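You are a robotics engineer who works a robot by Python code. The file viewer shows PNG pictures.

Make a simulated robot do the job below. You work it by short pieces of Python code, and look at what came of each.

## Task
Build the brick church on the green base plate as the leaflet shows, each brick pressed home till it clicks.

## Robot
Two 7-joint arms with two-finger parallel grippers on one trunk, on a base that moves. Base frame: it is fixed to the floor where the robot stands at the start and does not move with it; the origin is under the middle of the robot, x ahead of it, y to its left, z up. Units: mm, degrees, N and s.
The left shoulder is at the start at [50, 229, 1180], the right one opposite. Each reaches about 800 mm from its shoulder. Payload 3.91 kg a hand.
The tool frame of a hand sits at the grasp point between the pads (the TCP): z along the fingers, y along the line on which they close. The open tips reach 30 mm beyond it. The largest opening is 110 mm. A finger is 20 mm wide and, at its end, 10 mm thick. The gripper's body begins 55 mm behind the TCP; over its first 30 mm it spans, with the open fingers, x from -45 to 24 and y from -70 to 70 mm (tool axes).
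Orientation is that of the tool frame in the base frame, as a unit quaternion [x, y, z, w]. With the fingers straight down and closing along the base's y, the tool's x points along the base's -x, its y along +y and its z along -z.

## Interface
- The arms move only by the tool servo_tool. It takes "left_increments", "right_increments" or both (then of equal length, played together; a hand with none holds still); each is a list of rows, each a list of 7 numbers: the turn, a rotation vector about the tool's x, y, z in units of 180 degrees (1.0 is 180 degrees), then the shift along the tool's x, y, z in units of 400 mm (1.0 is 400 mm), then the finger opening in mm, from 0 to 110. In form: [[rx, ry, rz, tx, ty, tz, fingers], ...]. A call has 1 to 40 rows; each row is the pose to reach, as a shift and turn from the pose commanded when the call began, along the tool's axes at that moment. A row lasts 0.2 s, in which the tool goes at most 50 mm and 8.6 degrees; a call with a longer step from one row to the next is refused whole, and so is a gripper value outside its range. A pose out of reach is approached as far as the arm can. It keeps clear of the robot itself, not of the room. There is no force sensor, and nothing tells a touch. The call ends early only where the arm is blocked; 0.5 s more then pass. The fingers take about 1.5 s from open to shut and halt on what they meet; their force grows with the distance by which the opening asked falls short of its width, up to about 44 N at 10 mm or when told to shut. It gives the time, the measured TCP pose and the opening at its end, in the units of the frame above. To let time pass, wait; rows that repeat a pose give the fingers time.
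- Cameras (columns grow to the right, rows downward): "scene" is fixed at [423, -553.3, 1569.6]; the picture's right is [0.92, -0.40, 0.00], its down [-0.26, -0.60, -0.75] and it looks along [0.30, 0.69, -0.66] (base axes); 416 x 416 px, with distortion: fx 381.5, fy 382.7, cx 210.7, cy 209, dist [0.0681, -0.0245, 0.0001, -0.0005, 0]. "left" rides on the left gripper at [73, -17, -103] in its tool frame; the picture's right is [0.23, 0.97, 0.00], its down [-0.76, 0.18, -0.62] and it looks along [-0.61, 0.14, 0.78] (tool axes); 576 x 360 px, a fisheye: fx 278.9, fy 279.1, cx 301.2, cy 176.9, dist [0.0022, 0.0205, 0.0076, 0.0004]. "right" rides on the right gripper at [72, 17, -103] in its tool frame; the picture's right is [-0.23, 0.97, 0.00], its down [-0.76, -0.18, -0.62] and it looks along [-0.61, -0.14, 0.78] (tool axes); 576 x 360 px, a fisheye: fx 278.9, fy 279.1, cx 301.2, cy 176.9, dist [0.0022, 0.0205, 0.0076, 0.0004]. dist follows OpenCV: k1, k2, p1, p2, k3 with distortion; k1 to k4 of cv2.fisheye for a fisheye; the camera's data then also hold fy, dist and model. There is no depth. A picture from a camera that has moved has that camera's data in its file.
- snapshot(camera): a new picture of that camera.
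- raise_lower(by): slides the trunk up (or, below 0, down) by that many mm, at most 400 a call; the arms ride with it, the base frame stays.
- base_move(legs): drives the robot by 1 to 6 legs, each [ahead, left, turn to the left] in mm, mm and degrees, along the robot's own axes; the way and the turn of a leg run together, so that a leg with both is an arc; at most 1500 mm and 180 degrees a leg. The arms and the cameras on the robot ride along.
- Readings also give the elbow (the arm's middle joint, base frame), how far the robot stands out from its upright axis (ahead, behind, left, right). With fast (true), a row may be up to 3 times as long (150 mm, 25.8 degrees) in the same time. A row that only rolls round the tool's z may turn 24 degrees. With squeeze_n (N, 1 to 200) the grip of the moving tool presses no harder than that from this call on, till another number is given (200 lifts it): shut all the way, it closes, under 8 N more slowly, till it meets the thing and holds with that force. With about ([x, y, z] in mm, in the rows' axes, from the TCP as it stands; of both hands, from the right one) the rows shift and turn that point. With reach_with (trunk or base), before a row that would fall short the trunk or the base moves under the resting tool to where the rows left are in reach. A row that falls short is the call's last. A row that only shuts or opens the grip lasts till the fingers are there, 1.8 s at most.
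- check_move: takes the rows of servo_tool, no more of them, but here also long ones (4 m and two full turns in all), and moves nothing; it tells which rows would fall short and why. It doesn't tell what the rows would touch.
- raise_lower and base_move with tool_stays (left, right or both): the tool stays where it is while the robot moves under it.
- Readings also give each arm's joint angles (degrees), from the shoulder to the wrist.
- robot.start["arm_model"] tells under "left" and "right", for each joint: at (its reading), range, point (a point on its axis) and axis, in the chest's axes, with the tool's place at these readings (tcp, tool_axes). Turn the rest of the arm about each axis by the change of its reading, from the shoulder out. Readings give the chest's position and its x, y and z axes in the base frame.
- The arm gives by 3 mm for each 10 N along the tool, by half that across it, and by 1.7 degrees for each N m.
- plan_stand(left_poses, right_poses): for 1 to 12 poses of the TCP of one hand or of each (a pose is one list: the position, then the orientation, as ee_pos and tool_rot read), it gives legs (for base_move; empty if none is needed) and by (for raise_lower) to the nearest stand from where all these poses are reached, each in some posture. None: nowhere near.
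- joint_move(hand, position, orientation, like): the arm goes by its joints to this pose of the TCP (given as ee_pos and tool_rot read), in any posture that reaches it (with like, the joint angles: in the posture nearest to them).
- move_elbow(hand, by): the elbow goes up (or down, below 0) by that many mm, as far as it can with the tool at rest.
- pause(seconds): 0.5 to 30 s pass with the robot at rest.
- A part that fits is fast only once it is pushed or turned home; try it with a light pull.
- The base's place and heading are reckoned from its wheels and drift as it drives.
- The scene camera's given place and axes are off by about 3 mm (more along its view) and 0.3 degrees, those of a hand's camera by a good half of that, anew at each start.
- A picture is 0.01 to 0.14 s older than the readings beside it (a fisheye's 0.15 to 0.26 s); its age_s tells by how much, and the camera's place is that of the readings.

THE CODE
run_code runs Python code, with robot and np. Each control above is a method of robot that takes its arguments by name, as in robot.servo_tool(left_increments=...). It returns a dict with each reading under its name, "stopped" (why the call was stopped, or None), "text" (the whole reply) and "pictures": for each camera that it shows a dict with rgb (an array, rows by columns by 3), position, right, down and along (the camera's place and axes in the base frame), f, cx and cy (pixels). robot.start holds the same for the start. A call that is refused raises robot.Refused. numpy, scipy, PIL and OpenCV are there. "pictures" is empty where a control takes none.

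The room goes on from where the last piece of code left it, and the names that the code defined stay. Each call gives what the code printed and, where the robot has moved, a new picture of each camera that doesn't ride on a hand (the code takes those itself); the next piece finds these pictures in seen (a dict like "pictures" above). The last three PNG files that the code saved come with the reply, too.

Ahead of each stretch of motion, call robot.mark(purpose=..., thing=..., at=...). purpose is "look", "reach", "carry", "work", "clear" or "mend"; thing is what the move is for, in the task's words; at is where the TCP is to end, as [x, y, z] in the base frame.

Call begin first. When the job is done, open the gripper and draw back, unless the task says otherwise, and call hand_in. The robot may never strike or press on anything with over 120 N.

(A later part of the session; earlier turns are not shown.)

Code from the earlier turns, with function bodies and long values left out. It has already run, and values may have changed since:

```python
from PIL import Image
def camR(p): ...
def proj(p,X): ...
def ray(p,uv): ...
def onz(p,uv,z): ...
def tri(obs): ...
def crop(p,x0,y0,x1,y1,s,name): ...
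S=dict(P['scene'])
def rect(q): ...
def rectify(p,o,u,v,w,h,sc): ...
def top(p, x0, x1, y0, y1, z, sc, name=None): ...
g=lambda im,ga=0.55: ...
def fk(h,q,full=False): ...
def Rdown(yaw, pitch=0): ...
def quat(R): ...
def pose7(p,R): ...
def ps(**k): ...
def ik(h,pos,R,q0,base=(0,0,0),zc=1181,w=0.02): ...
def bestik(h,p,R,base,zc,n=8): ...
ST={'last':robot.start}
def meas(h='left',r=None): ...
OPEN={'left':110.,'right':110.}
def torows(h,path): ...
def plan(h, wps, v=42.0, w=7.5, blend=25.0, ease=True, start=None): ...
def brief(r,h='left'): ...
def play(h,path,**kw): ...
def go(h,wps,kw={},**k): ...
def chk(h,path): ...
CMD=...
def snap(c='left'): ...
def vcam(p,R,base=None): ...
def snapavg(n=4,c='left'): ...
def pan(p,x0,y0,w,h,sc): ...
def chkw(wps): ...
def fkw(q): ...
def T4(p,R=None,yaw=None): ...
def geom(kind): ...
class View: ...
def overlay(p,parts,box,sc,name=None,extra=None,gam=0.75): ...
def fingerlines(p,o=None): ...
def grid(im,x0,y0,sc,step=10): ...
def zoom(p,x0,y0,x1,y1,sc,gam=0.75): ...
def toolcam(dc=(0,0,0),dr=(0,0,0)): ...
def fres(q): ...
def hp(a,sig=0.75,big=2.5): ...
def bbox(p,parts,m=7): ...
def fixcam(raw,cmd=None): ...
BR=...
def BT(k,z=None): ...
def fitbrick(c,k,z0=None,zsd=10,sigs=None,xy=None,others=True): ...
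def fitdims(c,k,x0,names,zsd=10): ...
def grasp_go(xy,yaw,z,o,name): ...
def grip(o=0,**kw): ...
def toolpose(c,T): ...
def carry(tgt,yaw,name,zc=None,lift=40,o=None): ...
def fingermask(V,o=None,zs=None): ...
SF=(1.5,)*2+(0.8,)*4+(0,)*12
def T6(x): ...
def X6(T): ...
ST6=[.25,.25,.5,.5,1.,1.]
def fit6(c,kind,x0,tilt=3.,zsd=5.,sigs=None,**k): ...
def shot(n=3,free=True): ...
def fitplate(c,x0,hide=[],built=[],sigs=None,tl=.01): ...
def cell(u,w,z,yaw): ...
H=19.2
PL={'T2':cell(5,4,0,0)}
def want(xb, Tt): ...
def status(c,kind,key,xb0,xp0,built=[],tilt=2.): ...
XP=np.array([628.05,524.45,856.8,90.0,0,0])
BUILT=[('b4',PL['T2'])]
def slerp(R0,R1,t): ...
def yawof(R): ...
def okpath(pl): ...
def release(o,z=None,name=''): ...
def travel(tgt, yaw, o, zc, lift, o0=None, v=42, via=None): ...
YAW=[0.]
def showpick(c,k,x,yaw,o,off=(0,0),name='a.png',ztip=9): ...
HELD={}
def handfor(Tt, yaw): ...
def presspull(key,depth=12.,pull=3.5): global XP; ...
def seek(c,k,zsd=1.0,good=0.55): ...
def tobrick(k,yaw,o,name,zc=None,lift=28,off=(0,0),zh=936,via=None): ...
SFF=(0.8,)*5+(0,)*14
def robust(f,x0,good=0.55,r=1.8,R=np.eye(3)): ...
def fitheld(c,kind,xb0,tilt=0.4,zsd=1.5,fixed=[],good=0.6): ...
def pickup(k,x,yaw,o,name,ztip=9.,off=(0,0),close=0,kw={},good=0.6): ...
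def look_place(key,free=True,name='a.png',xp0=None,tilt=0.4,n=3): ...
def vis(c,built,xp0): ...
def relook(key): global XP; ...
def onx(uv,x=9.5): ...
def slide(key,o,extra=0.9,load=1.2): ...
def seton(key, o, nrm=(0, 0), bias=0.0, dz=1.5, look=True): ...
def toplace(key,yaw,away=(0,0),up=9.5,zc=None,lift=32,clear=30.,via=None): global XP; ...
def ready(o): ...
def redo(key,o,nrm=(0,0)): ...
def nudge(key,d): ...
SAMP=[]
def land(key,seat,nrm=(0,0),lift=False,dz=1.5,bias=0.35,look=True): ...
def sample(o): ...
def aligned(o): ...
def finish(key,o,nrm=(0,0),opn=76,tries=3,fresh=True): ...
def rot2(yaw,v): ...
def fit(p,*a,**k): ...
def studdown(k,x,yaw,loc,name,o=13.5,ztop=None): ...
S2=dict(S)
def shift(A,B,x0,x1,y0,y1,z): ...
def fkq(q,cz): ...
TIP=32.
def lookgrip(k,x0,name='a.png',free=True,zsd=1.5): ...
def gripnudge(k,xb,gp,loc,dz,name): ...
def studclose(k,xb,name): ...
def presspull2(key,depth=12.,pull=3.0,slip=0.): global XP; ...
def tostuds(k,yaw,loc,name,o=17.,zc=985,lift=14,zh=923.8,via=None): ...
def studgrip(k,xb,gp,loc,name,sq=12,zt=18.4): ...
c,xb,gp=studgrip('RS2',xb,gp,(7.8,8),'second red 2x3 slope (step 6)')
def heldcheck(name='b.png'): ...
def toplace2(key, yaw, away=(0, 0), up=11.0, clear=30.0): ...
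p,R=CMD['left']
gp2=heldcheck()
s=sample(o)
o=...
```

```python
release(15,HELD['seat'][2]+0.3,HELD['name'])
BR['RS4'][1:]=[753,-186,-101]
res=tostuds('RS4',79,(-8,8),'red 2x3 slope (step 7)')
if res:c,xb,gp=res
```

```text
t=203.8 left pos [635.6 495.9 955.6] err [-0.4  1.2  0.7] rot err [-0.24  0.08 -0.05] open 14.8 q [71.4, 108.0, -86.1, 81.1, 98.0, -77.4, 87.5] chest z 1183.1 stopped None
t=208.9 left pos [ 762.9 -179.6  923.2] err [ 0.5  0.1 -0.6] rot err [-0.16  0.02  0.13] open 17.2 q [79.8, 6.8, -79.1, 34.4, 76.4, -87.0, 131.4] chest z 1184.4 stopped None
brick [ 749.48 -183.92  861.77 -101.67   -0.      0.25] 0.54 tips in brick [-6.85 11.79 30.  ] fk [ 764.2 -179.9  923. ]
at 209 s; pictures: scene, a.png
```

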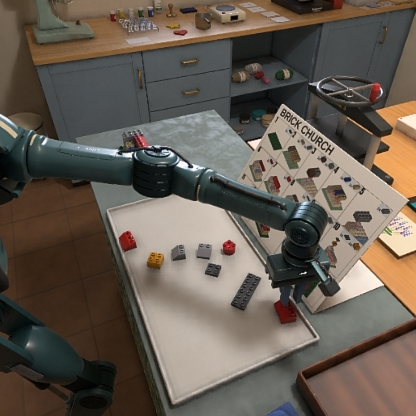

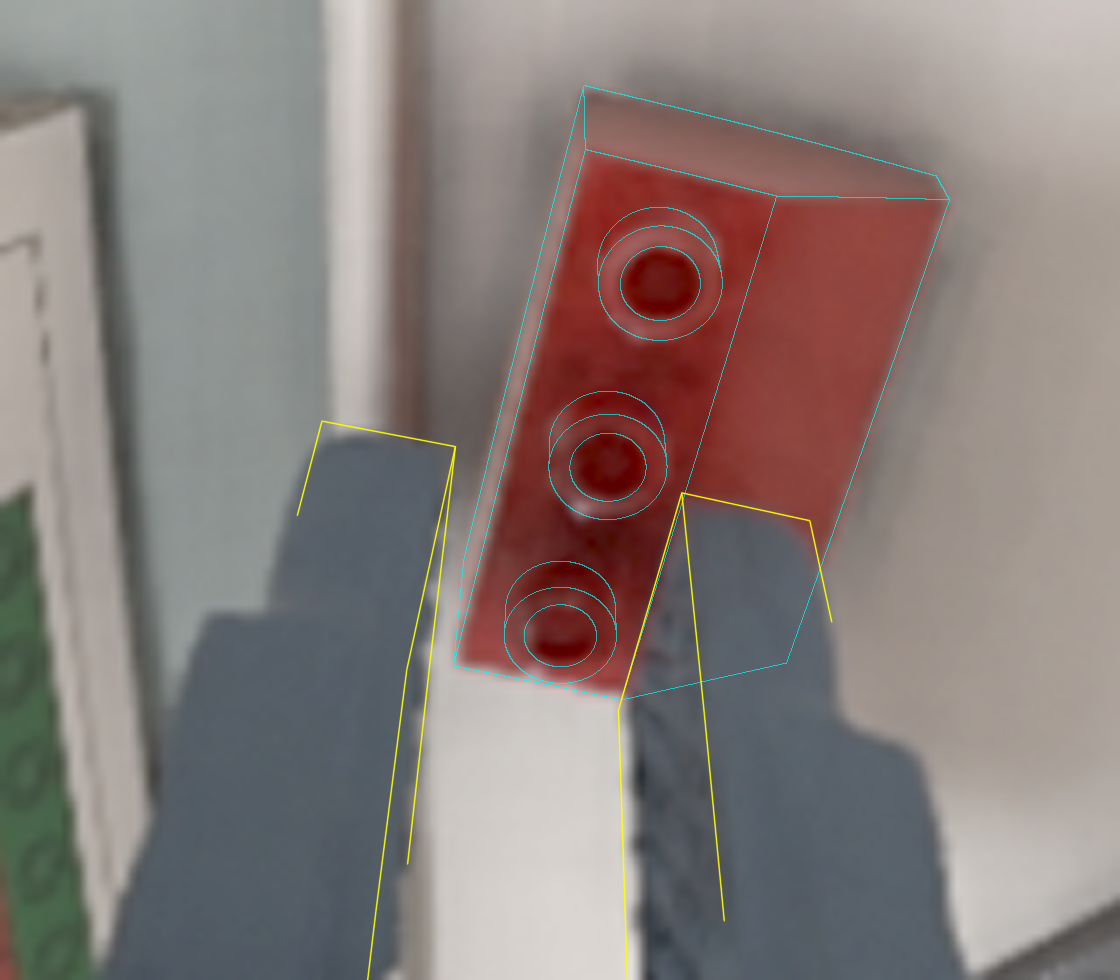

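```python
nm='red 2x3 slope (step 7)'
c,xb,gp=gripnudge('RS4',xb,gp,(-7.8,8),-3.6,nm)
if abs(gp[1]-8)<2 and abs(gp[0]+7.8)<2.5 and gp[2]>24.2:
    c,xb,gp=studgrip('RS4',xb,gp,(-7.8,8),nm,zt=18.8)
```

```text
t=209.7 left pos [ 758.7 -178.9  919.4] err [-0.2 -0.9 -0.8] rot err [-0.16  0.02  0.13] open 17.2 q [79.1, 8.1, -79.1, 37.5, 76.1, -87.0, 133.2] chest z 1184.4 stopped None
brick [ 750.42 -184.17  863.48 -101.33   -0.15   -0.05] 0.47 tips in brick [-7.61  7.03 24.75] fk [ 759.4 -179.   919.3]
t=211.9 left pos [ 759.7 -178.1  914.1] err [-0.2 -0.1 -0.2] rot err [-0.25 -0.06 -0.03] open 9.0 q [78.8, 7.7, -79.1, 36.5, 75.9, -86.5, 132.1] chest z 1184.4 stopped None
brick [ 750.26 -184.72  862.74 -101.54   -0.01   -0.05] 0.46 tips in brick [-8.42  8.11 19.52] fk [ 760.6 -178.8  915.1]
at 212 s; pictures: scene, a.png
```

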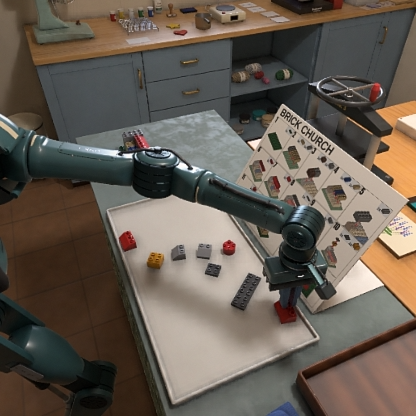

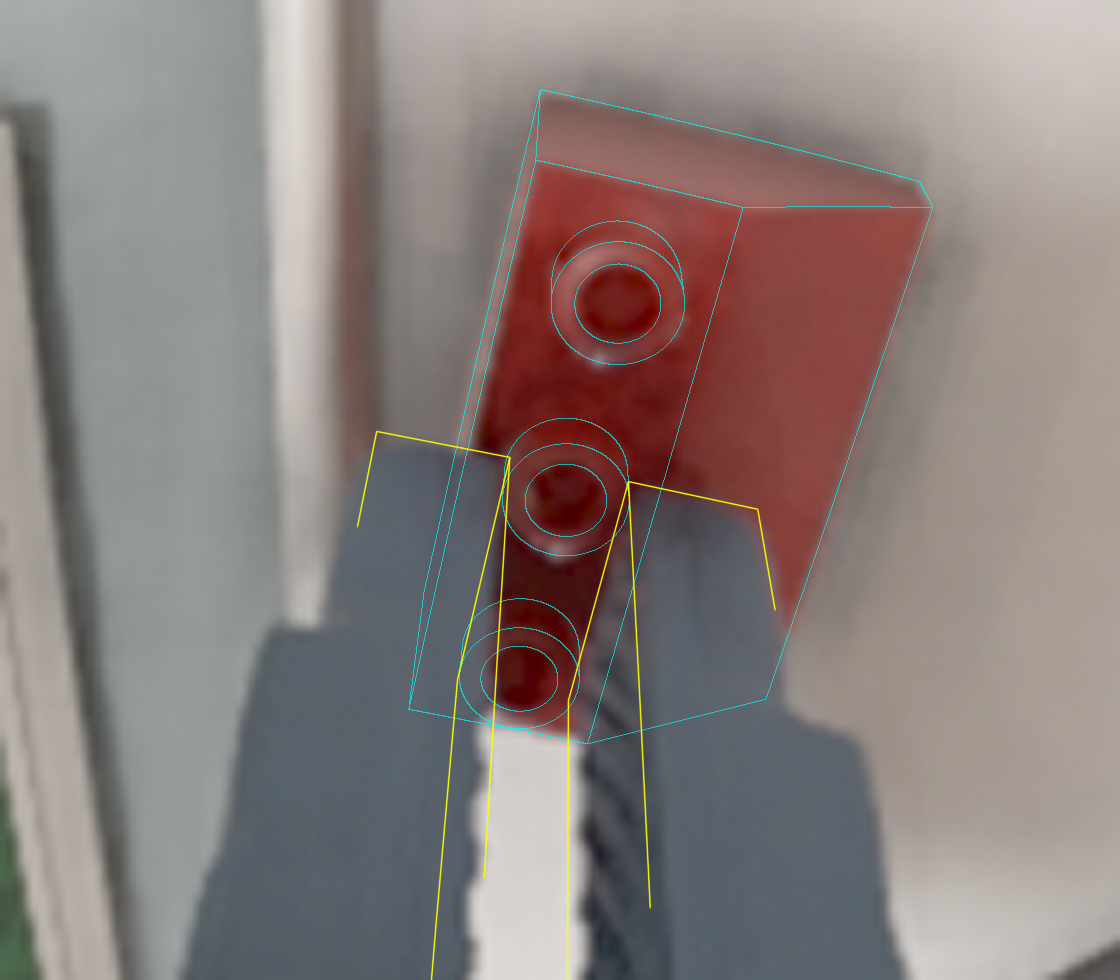

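```python
PL.update(F1=cell(4.5,2,2*H,180),F2=cell(7.5,2,2*H,180))
del BR['RS4'];HELD['HT'][2,3]+=0.7
o=toplace('F1',90,away=(-3,-3),up=11,lift=30)
```

```text
t=217.3 left pos [617.1 538.6 965.1] err [ 0.  -1.   0.1] rot err [ 0.16 -0.16 -0.22] open 9.0 q [75.6, 110.6, -88.5, 75.7, 97.9, -79.5, 79.7] chest z 1183.6 stopped None
brick [609.02 531.51 913.56 -90.35  -0.3    0.74] 0.63 in tool [ 8.27  8.22 51.41] | plate [628.45 526.85 857.08  90.04] 0.66 
   OFF [-3.43 -3.32 11.68 -0.39 -0.31  0.74]
at 217 s; pictures: scene, a.png
```

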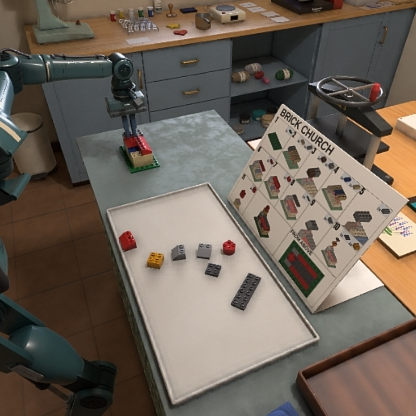

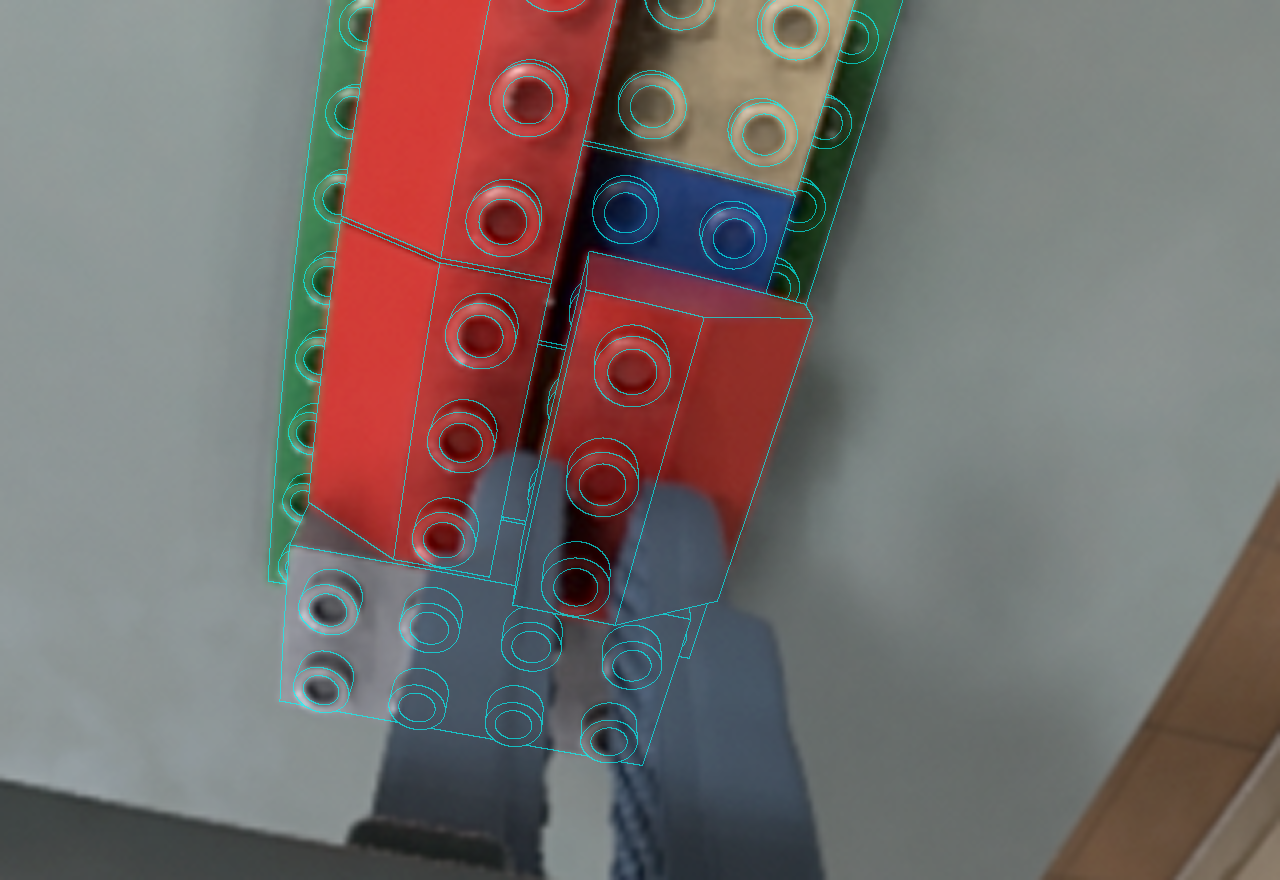

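```python
SAMP.clear();s=sample(o)
o=land('F1',s,nrm=(1,1),bias=0.55,dz=3.0)
```

```text
t=218.6 left pos [622.  542.6 957.7] err [ 1.  -1.   1.4] rot err [ 0.08 -0.24 -0.04] open 9.0 q [75.5, 109.5, -89.7, 73.8, 98.5, -78.2, 79.2] chest z 1183.7 stopped None
brick [613.16 535.33 905.73 -89.7   -0.47   0.83] 0.66 in tool [ 8.    8.5  51.92] | plate [629.17 526.97 857.1   90.04] 0.67 
   OFF [-0.    0.37  3.83  0.26 -0.48  0.83]
   hand above seat [ 0.35 -0.27  4.37]
at 219 s; pictures: scene, a.png
```

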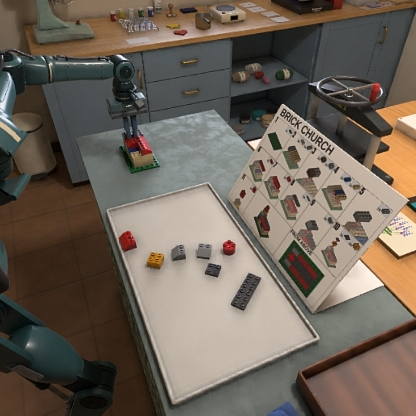

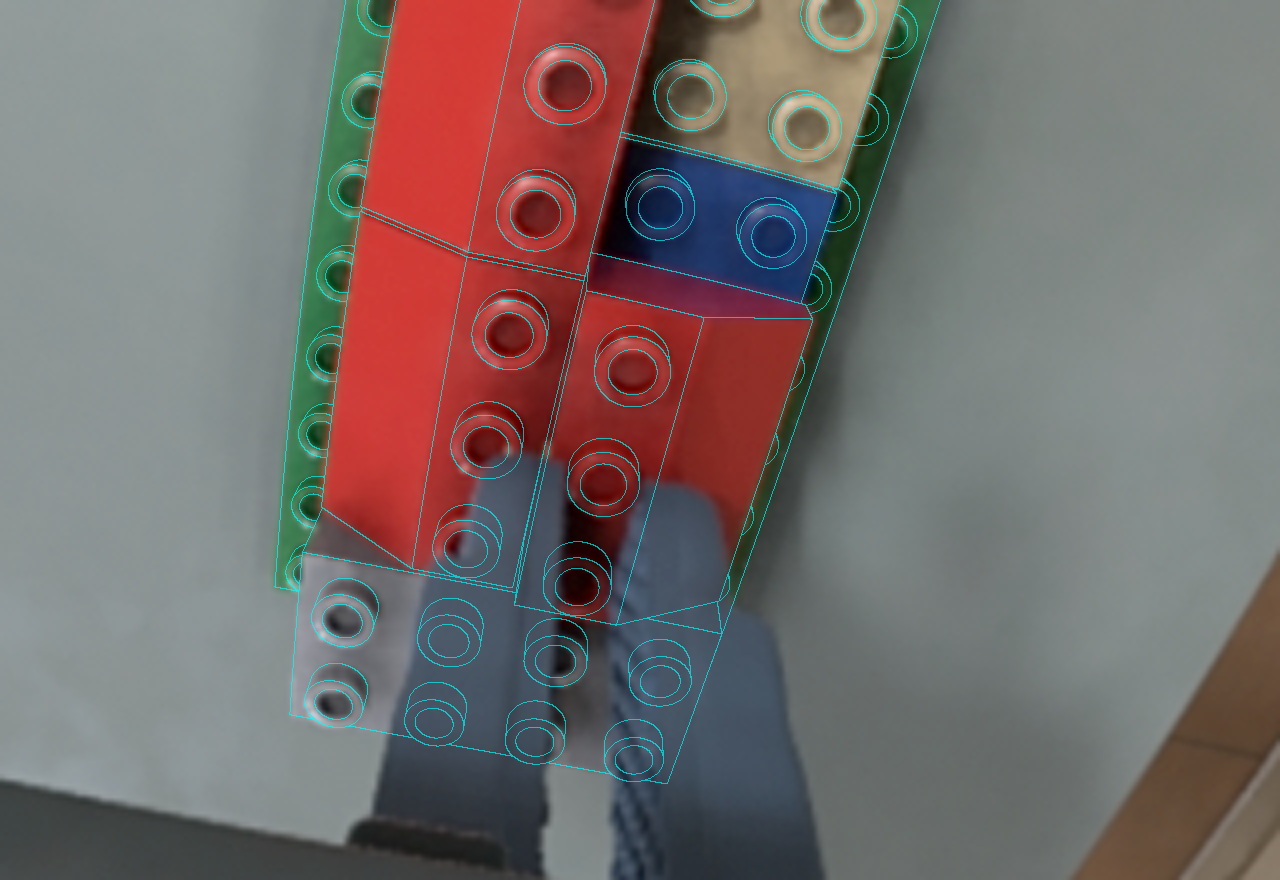

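```python
def loose(key,kind,xb0,xp0,free=True,name='a.png',tilt=3.,n=4):
    c=shot(n,free)
    xp,i2=robust(lambda x,sg:fitplate(c,x,[(kind,T6(xb0))],BUILT,sigs=sg),xp0,0.58)
    xb0=np.array(xb0,float);xb0[:3]+=xp[:3]-xp0[:3];scene=[(k,T6(xp)@T) for k,T in BUILT]
    xb,i1=fitheld(c,kind,xb0,tilt,zsd=2.5,fixed=[s for s in scene if np.linalg.norm(s[1][:3,3]-xb0[:3])<62],good=0.55)
    o=xb-X6(T6(xp)@PL[key]);o[3]=(o[3]+45)%90-45;gp=(np.linalg.inv(toolpose(c,T6(xb)))@[0,0,TIP,1])[:3]
    print('brick',xb.round(2),round(i1['expl'],2),'| plate',xp[:4].round(2),round(i2['expl'],2),'\n   OFF',o.round(2),'tips in brick',gp.round(2))
    if name:overlay(c,[('g10',T6(xp))]+scene+[(kind,T6(xb))],(200,0,420,200),5,name)
    return c,xb,xp,o,gp
def letgo_over(key,loc,o):
    p,R=CMD['left'];HT=HELD['HT'];gp=(np.linalg.inv(HT)@[0,0,TIP,1])[:3];Tb=T4(p,R)@HT
    d=np.r_[(Tb[:3,:3]@np.r_[np.array(loc)-gp[:2],0])[:2],0]
    robot.mark(purpose='work',thing='let go and put the fingertips on top to press: '+HELD['name'],at=(p+d+[0,0,9]).round(1).tolist())
    play('left',[(p,R,13.5),(p+[0,0,4.5],R,13.5),(p+[0,0,9],R,13.5),(p+d*0.6+[0,0,10],R,4),(p+d+[0,0,9],R,0)])
    xp0=XP.copy();xp0[:2]=HELD['xp'][:2]-[0.4,-0.3];xp0[3]=HELD['xp'][3];xb0=X6(T6(xp0)@PL[key]);xb0[2]+=3.7
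    return loose(key,HELD['kind'],xb0,xp0)
c,xb,xp,o,gp=letgo_over('F1',(0,4.5),o)
```

```text
t=220.2 left pos [618.  534.4 964.8] err [ 0.5 -0.6 -0.5] rot err [ 0.24  0.08 -0.12] open 0.0 q [75.0, 110.6, -88.1, 76.6, 97.7, -79.4, 81.1] chest z 1183.6 stopped None
brick [614.39 533.69 908.07 -90.12   0.55   1.15] 0.68 | plate [630.08 526.08 857.39  90.  ] 0.68 
   OFF [ 0.32 -0.38  5.87 -0.12  0.55  1.14] tips in brick [-2.03  3.31 25.21]
at 220 s; pictures: scene, a.png
```

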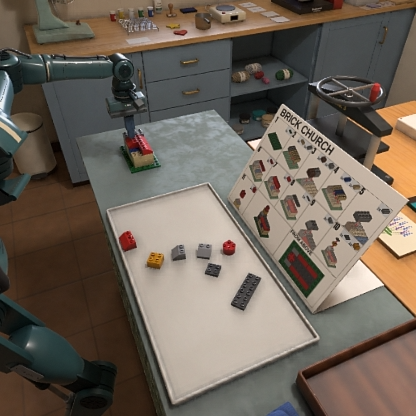

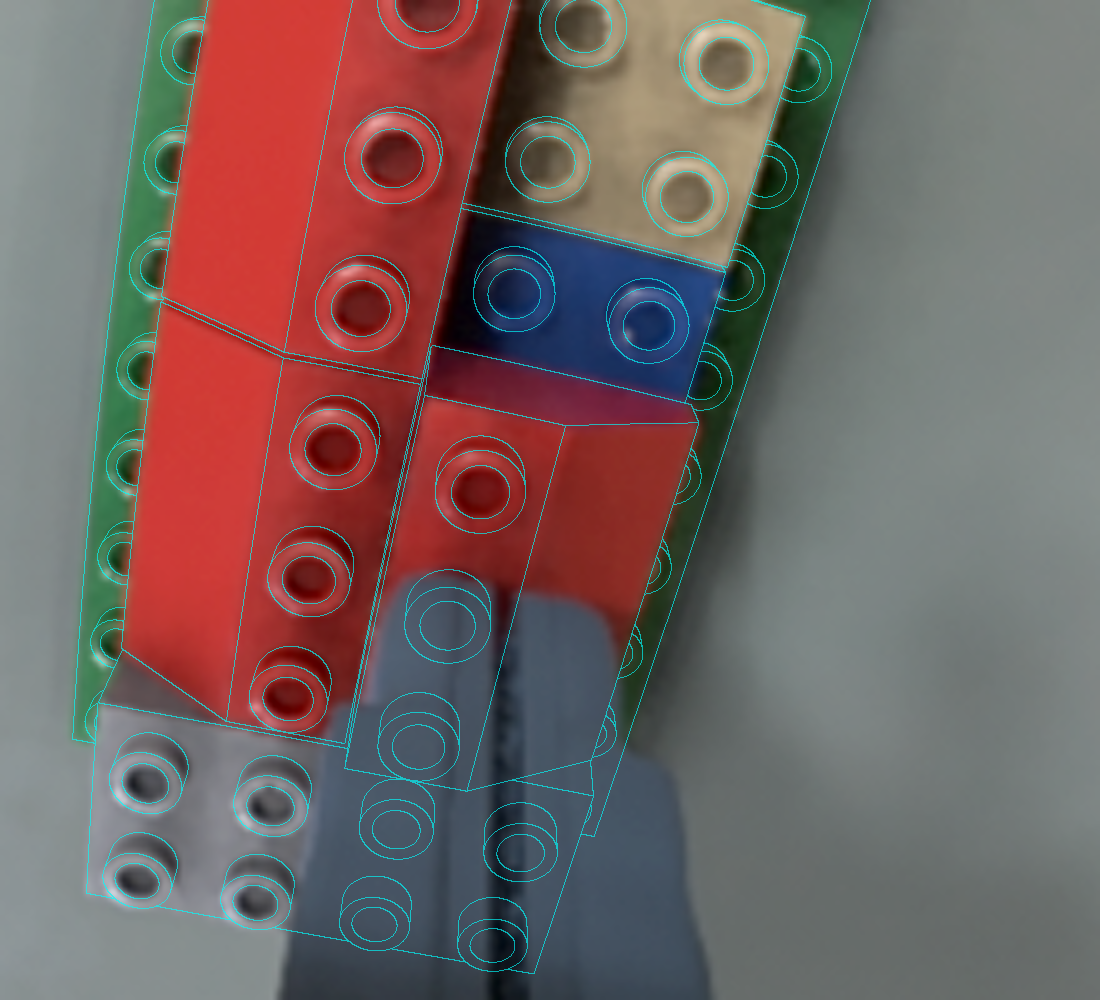

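```python
def toppress(key,xb,xp,gp,loc,ztop,depth=13.):
    p,R=CMD['left'];d=rot2(xb[3],np.array(loc)-gp[:2]);s=np.r_[p[:2]+d,857.2+6.4+ztop+TIP];HELD['seat']=s
    robot.mark(purpose='work',thing='press home: '+HELD['name'],at=s.round(1).tolist())
    pl=plan('left',[(s+[0,0,4],R,None,3),(s-[0,0,depth],R,None,4.5)]);play('left',pl+[pl[-1]])
    xp0=xp+np.r_[0.3,-0.3,0,0,0,0];xb0=X6(T6(xp0)@PL[key]);xb0[2]+=0.5
    out=loose(key,HELD['kind'],xb0,xp0,free=False,tilt=2.);print('   hand above seat',(out[0]['pm']-s).round(2));return out
c,xb,xp,o,gp=toppress('F1',xb,xp,gp,(-0.5,4.2),2*H+23.7)
```

```text
t=221.9 left pos [618.9 534.  958.3] err [ 0.5  0.5 13.6] rot err [ 0.   -0.97  0.2 ] open 0.0 q [75.0, 110.4, -89.9, 76.3, 98.7, -76.9, 80.9] chest z 1184.2 stopped None
brick [613.74 534.09 900.66 -89.57  -1.76  -0.69] 0.7 | plate [630.5  525.91 857.59  90.1 ] 0.67 
   OFF [-0.74  0.21 -1.73  0.33 -1.77 -0.7 ] tips in brick [ 0.95  4.36 25.44]
   hand above seat [-0.04 -0.06  0.26]
at 222 s; pictures: scene, a.png
```

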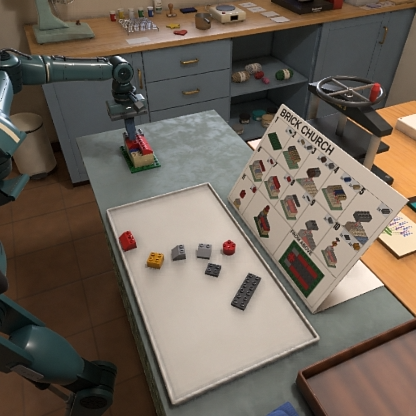

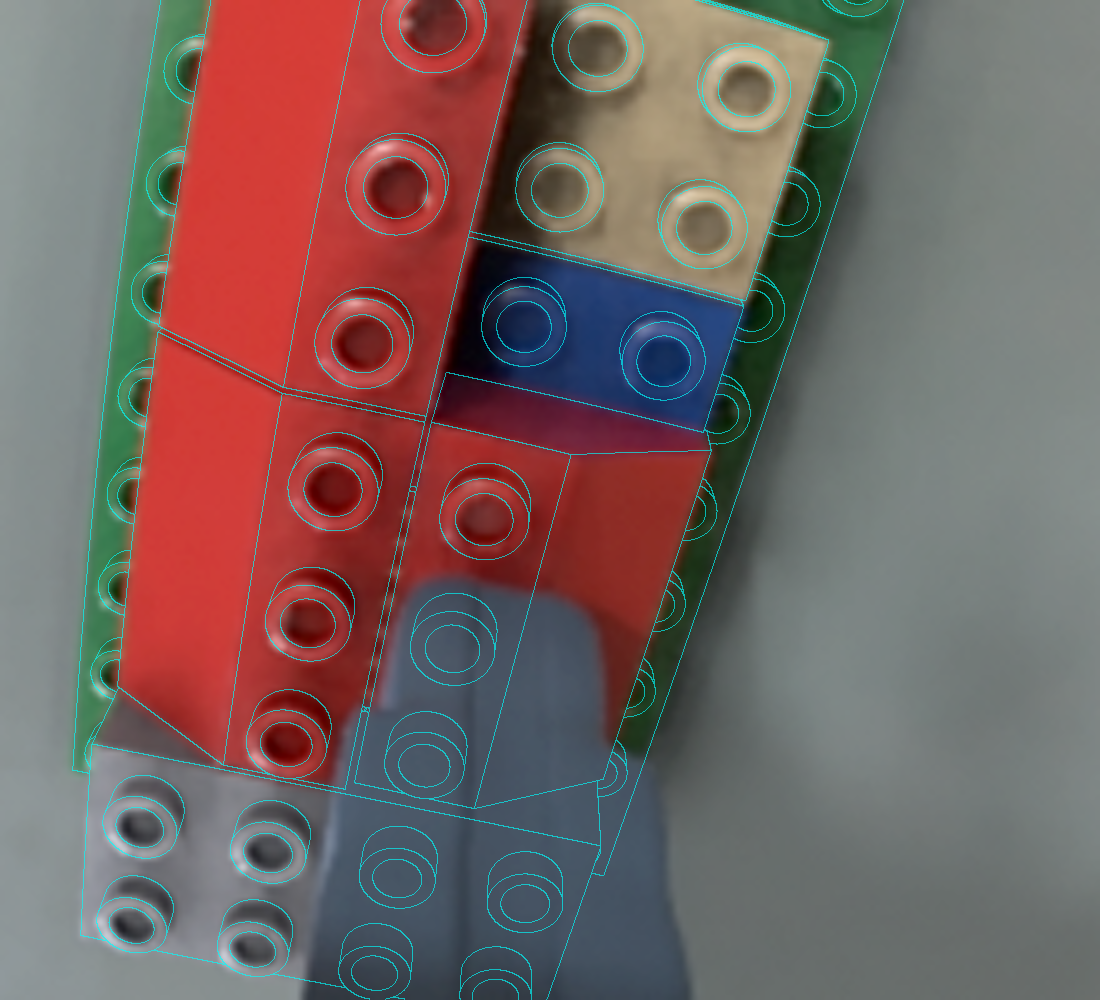

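```python
def seatcheck(keys,c,xp0,name='a.png',kinds=None):
    xp,i2=robust(lambda x,sg:fitplate(c,x,[],BUILT,sigs=sg),xp0,0.58);Tp=T6(xp);print('plate',xp[:4].round(2),round(i2['expl'],2))
    for key in keys:
        idx=[i for i,(k,T) in enumerate(BUILT) if T is PL[key]][0];kind=BUILT[idx][0];T0=Tp@PL[key]
        fx=[(k,Tp@T) for i,(k,T) in enumerate(BUILT) if i!=idx and np.linalg.norm(T[:3,3]-PL[key][:3,3])<62]
        x,inf=fit(c,lambda x:[(kind,T0@T6([0,0,x[0],0,x[1],x[2]]))],[0,0,0],[.4,1,1],fixed=fx,prior=[5,8,8],sigs=SFF)
        if inf:print('  ',key,'height',x[0].round(2),'tilts',x[1:].round(2),'sd',inf['sd'].round(2),round(inf['expl'],2))
    if name:overlay(c,[('g10',Tp)]+[(k,Tp@T) for k,T in BUILT],(170,0,450,210),5,name)
    return xp
BUILT.append(('s3',PL['F1']))
p,R=CMD['left'];s=HELD['seat'];robot.mark(purpose='clear',thing=HELD['name'],at=(s+[0,0,20]).round(1).tolist())
go('left',[(s+[0,0,5],R,0,9),(s+[0,0,20],R,17,12)])
c=shot(4);XP=seatcheck(['F1','RS1','G1'],c,XP+[1,0,0,0,0,0]);XP[4:]=0
```

```text
t=223.2 left pos [618.7 533.3 976.6] err [ 0.3 -0.2 -1.1] rot err [0.  0.  0.2] open 17.2 q [74.4, 110.9, -85.5, 76.7, 97.7, -81.5, 81.3] chest z 1182.6 stopped None
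plate [630.25 526.1  859.41  90.12] 0.65
   F1 height 0.16 tilts [-0.21  0.28] sd [0.11 0.09 0.13] 0.72
   RS1 height 0.49 tilts [ 0.03 -0.4 ] sd [0.1  0.09 0.1 ] 0.65
   G1 height 0.19 tilts [-0.39  0.46] sd [0.14 0.24 0.1 ] 0.61
at 223 s; pictures: scene, a.png
```

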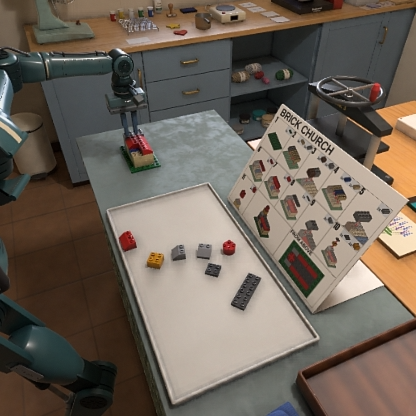

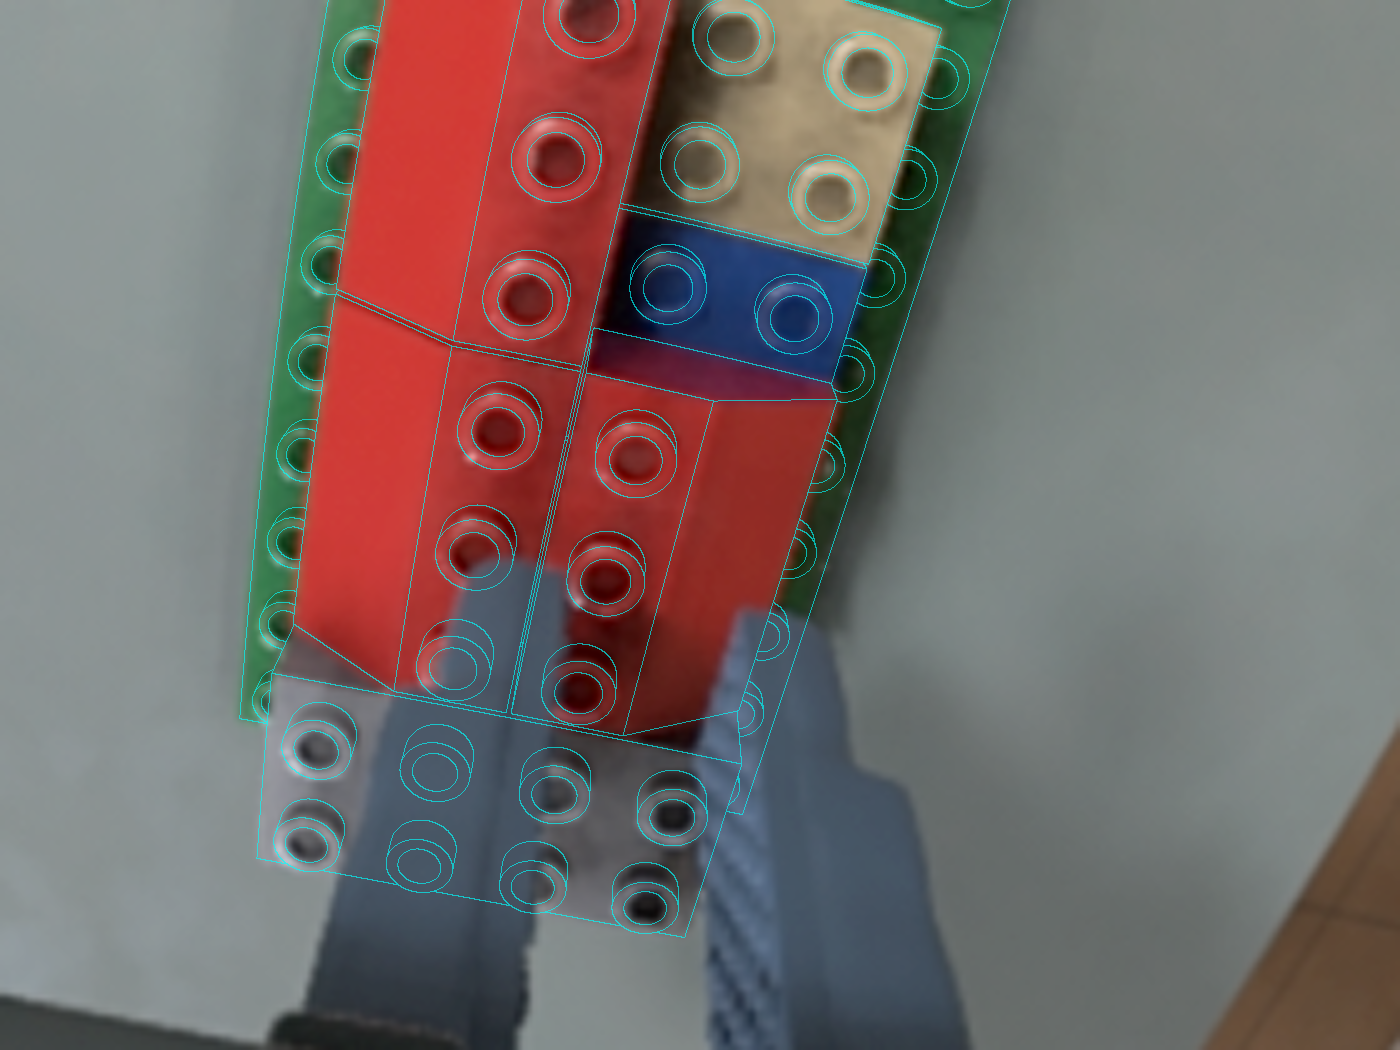

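```python
xx,ii=fit(S2,lambda x:[('s3',T4([x[0],x[1],866],yaw=x[2]))],[499,146,-86],[.5,.5,1],sigs=SF,mask=False,prior=[10,10,10]);print(xx,ii['expl'])
xg,ii=fit(S2,lambda x:[('b2',T4([x[0],x[1],866],yaw=x[2]))],[545,55,-37],[.5,.5,1],sigs=SF,mask=False,prior=[10,10,10]);print(xg,ii['expl'],BR['OR'])
BR['RS3'][1:]=[xx[0]+BR['OR'][1]-xg[0],xx[1]+BR['OR'][2]-xg[1],xx[2]];print(BR['RS3'])
res=tostuds('RS3',-87,(8,8),'last red 2x3 slope (step 7)',lift=2,via=[590,320,975])
if res:c,xb,gp=res
```

```text
[500.46326764 150.50051682 -86.84211048] 0.5413222997785085
[546.31589222  59.51088236 -38.22468035] 0.7017134482797296 ['b2', np.float64(541.2174499399575), np.float64(56.16619667440032), np.float64(-37.38784715618465)]
['s3', np.float64(495.36482535112134), np.float64(147.15583113835663), np.float64(-86.84211047807803)]
t=229.2 left pos [503.7 139.4 922.3] err [-0.1 -0.2 -1.5] rot err [-0.08 -0.08  0.08] open 17.2 q [66.5, 87.7, -85.2, 142.4, 74.4, -79.5, -5.5] chest z 1184.0 stopped None
brick [495.46 146.03 863.66 -86.4   -0.82   0.01] 0.59 tips in brick [ 6.96  7.53 28.25] fk [504.6 139.2 922.5]
at 229 s; pictures: scene, a.png
```

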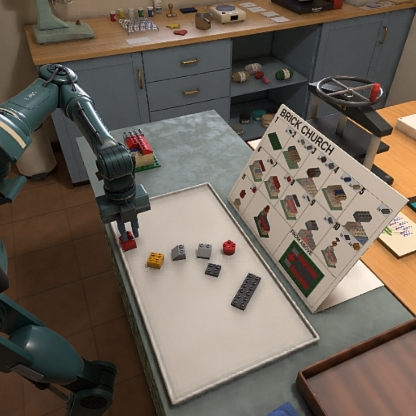

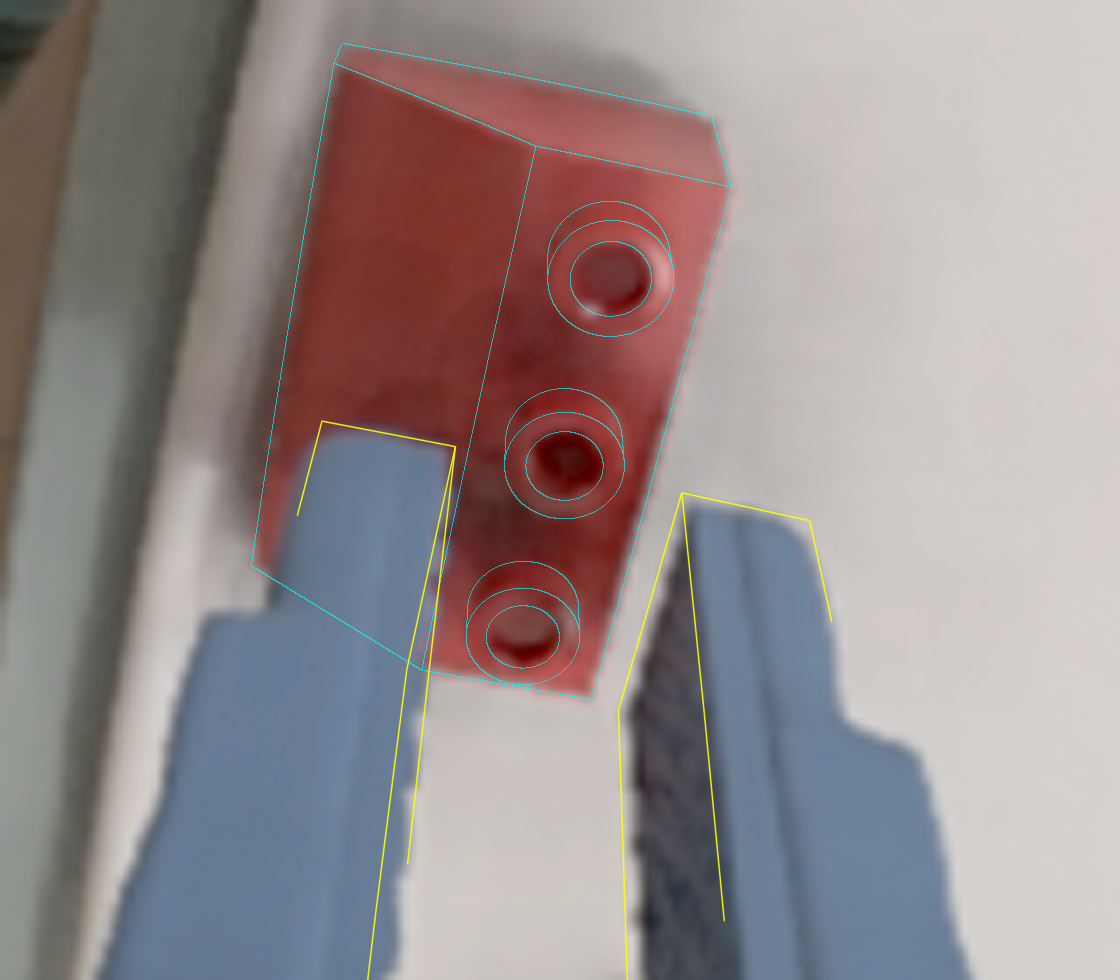

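```python
nm='last red 2x3 slope (step 7)'
c,xb,gp=studgrip('RS3',xb,gp,(7.8,8),nm,zt=18.7)
o=None
if abs(gp[1]-8)<0.8 and gp[2]<20.6 and 8<ST['last']['left_opening']<10:
    del BR['RS3'];HELD['HT'][2,3]+=0.3
    o=toplace('F2',-90,away=(-3,-3),up=11,lift=24)
```

```text
t=231.5 left pos [505.4 138.4 914. ] err [ 1.1 -0.4 -0.2] rot err [ 0.01 -0.16 -0.03] open 8.8 q [65.4, 86.9, -85.9, 141.8, 72.7, -78.5, -4.5] chest z 1184.0 stopped None
brick [495.91 146.71 863.04 -86.26  -0.56  -0.1 ] 0.45 tips in brick [ 8.48  7.76 19.27] fk [505.3 137.5 914.7]
t=235.0 left pos [619.7 474.4 962.8] err [ 0.4 -0.2 -1.5] rot err [ 0.16 -0.    0.13] open 8.7 q [74.8, 111.8, -86.6, 89.4, 95.7, -79.3, -87.3] chest z 1180.8 stopped None
brick [611.33 483.16 913.   -89.83  -0.95  -0.15] 0.5 in tool [ 8.42 -7.97 51.31] | plate [630.98 524.49 856.8   90.08] 0.61 
   OFF [-3.71 -1.31 11.4   0.1  -0.95 -0.15]
at 235 s; pictures: scene, a.png
```

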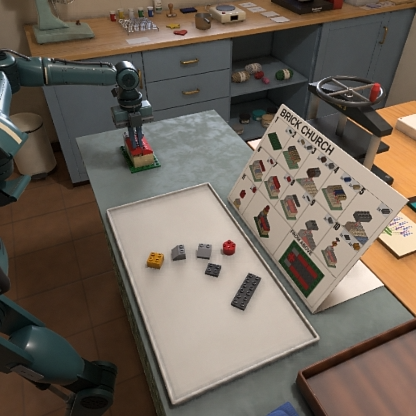

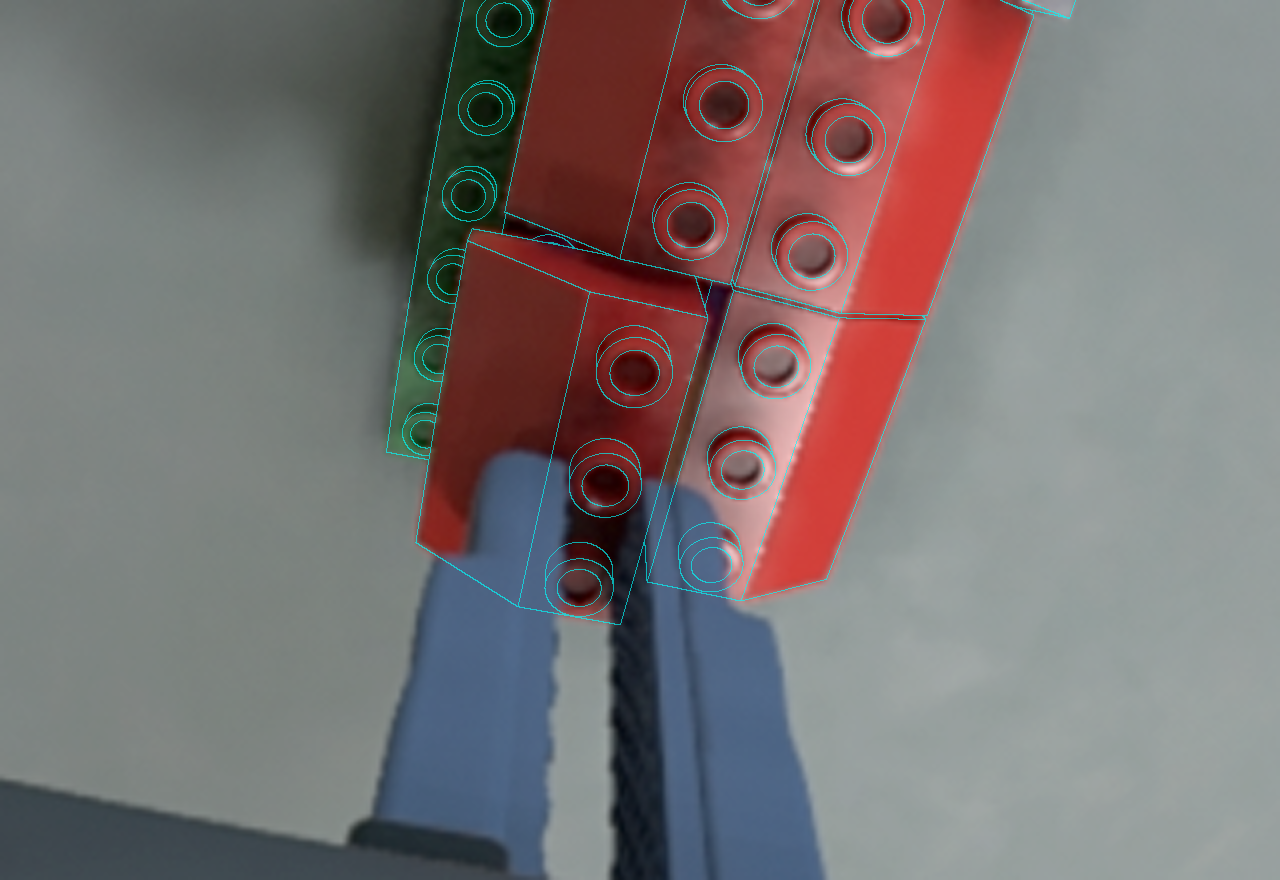

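```python
SAMP.clear();s=sample(o)
o=land('F2',s,nrm=(1,1),bias=0.55,dz=3.0)
if np.abs(o[:2]).max()<0.62 and o[2]<5.3:
    c,xb,xp,o,gp=letgo_over('F2',(0,4.5),o)
```

```text
t=236.4 left pos [623.6 476.9 958.5] err [0.  0.4 2.6] rot err [ 0.16 -0.16 -0.01] open 8.7 q [74.5, 110.7, -87.4, 87.8, 95.9, -78.2, -88.3] chest z 1180.7 stopped None
brick [616.43 485.51 907.43 -90.33  -0.64  -0.46] 0.25 in tool [ 8.47 -7.99 51.14] | plate [632.65 525.26 858.12  90.27] 0.56 
   OFF [-0.41  0.32  4.51 -0.6  -0.64 -0.46]
   hand above seat [0.66 0.42 5.69]
t=238.0 left pos [620.3 485.4 964.3] err [-0.1  0.4 -0.6] rot err [ 0.08 -0.24 -0.01] open 0.0 q [74.5, 111.8, -86.5, 87.3, 96.3, -79.2, -89.8] chest z 1180.4 stopped None
brick [618.99 485.03 907.56 -89.34   5.    -1.75] 0.54 | plate [634.86 525.03 857.37  90.79] 0.63 
   OFF [-0.42  0.22  5.39 -0.13  4.99 -1.74] tips in brick [ 0.78  3.8  25.08]
at 238 s; pictures: scene, a.png
```

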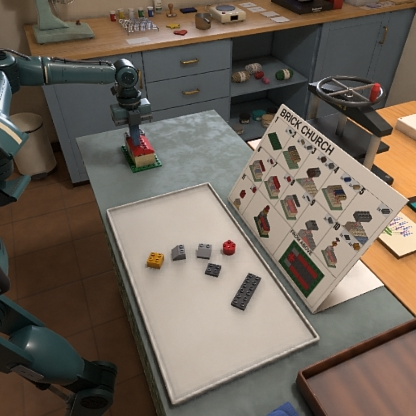

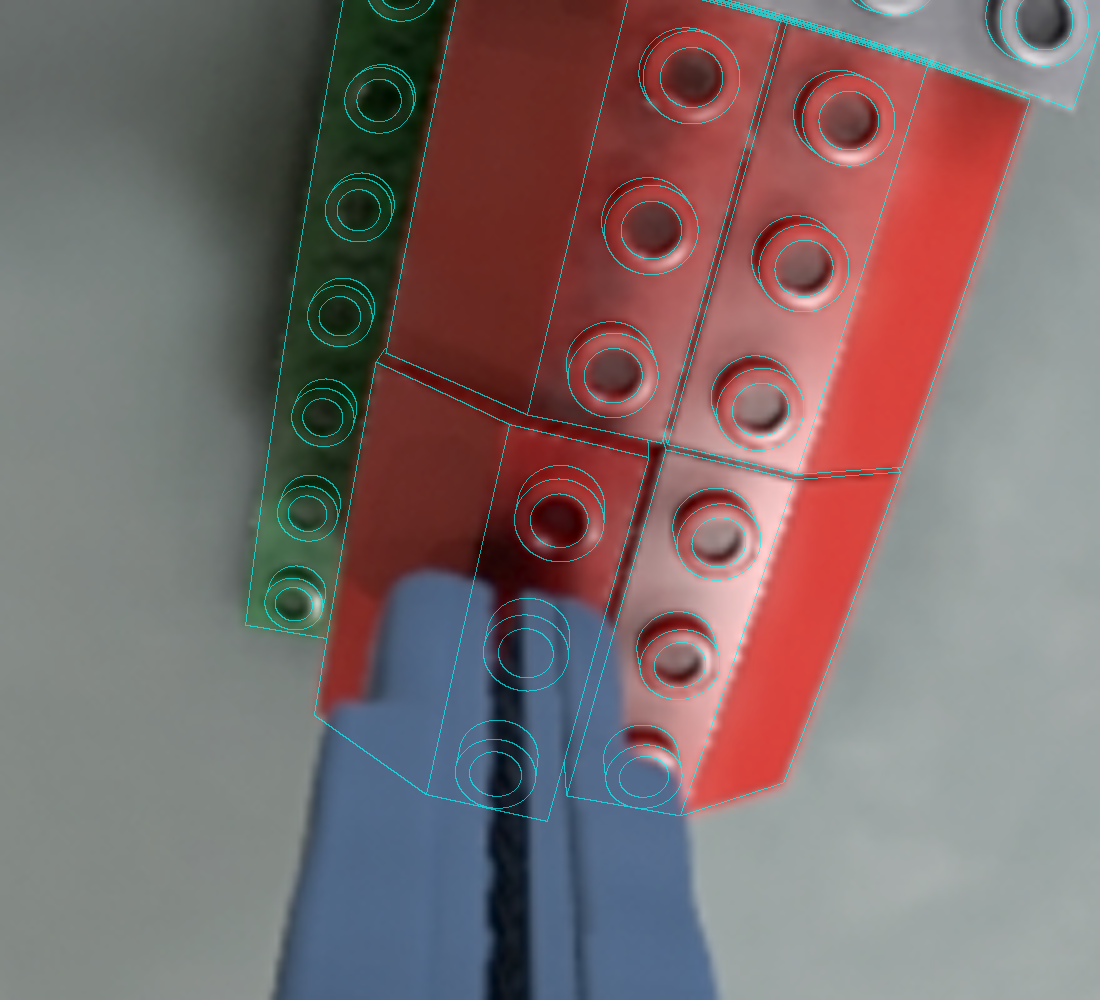

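```python
c=shot(8)
Image.fromarray(zoom(c,250,40,400,180,8,0.6)).save('b.png')
xp,i2=fitplate(c,xp,[('s3',T6(xb))],BUILT,sigs=SFF+(0,)*10,tl=1.0);print(xp.round(2),i2['expl'])
Tp=T6(xp);T0=Tp@PL['F2'];fx=[(k,Tp@T) for k,T in BUILT if np.linalg.norm(T[:3,3]-PL['F2'][:3,3])<62]
best=[]
for y0 in (0,-1,-2,-3):
    x_,inf=fit(c,lambda x:[('s3',T0@T6([x[0],x[1],4.5,x[2],0,0]))],[0,y0,0],[.3,.3,.6],fixed=fx,prior=[5,5,5],sigs=SFF);print('flat',x_.round(2),round(inf['expl'],3));best.append((inf['expl'],x_))
x_=max(best,key=lambda b:b[0])[1]
x2,inf=fit(c,lambda x:[('s3',T0@T6(x))],[x_[0],x_[1],4.5,x_[2],0,0],ST6,fixed=fx,prior=[5,5,1,5,5,5],sigs=SFF);print('free',x2.round(2),round(inf['expl'],3))
overlay(c,[('g10',Tp)]+[(k,Tp@T) for k,T in BUILT]+[('s3',T0@T6([x_[0],x_[1],4.5,x_[2],0,0]))],(250,40,400,180),8,'a.png',gam=0.6)
S3=dict(S);S3['rgb']=np.mean([robot.snapshot(camera='scene')['pictures']['scene']['rgb'].astype(float) for _ in range(6)],0).round().astype(np.uint8)
Image.fromarray(zoom(S3,112,118,172,178,14,0.6)).save('c.png')
```

```text
[635.16 524.05 857.07  90.51  -0.21   0.91] 0.645017850215938
flat [-0.45 -1.42  0.21] 0.457
flat [-0.47 -1.41  0.25] 0.459
flat [-0.5  -1.65  0.06] 0.472
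flat [-0.52 -1.67 -0.05] 0.469
free [-0.41 -0.33  5.39 -0.01  5.02 -0.9 ] 0.548
at 238 s; pictures: b.png, a.png, c.png
```

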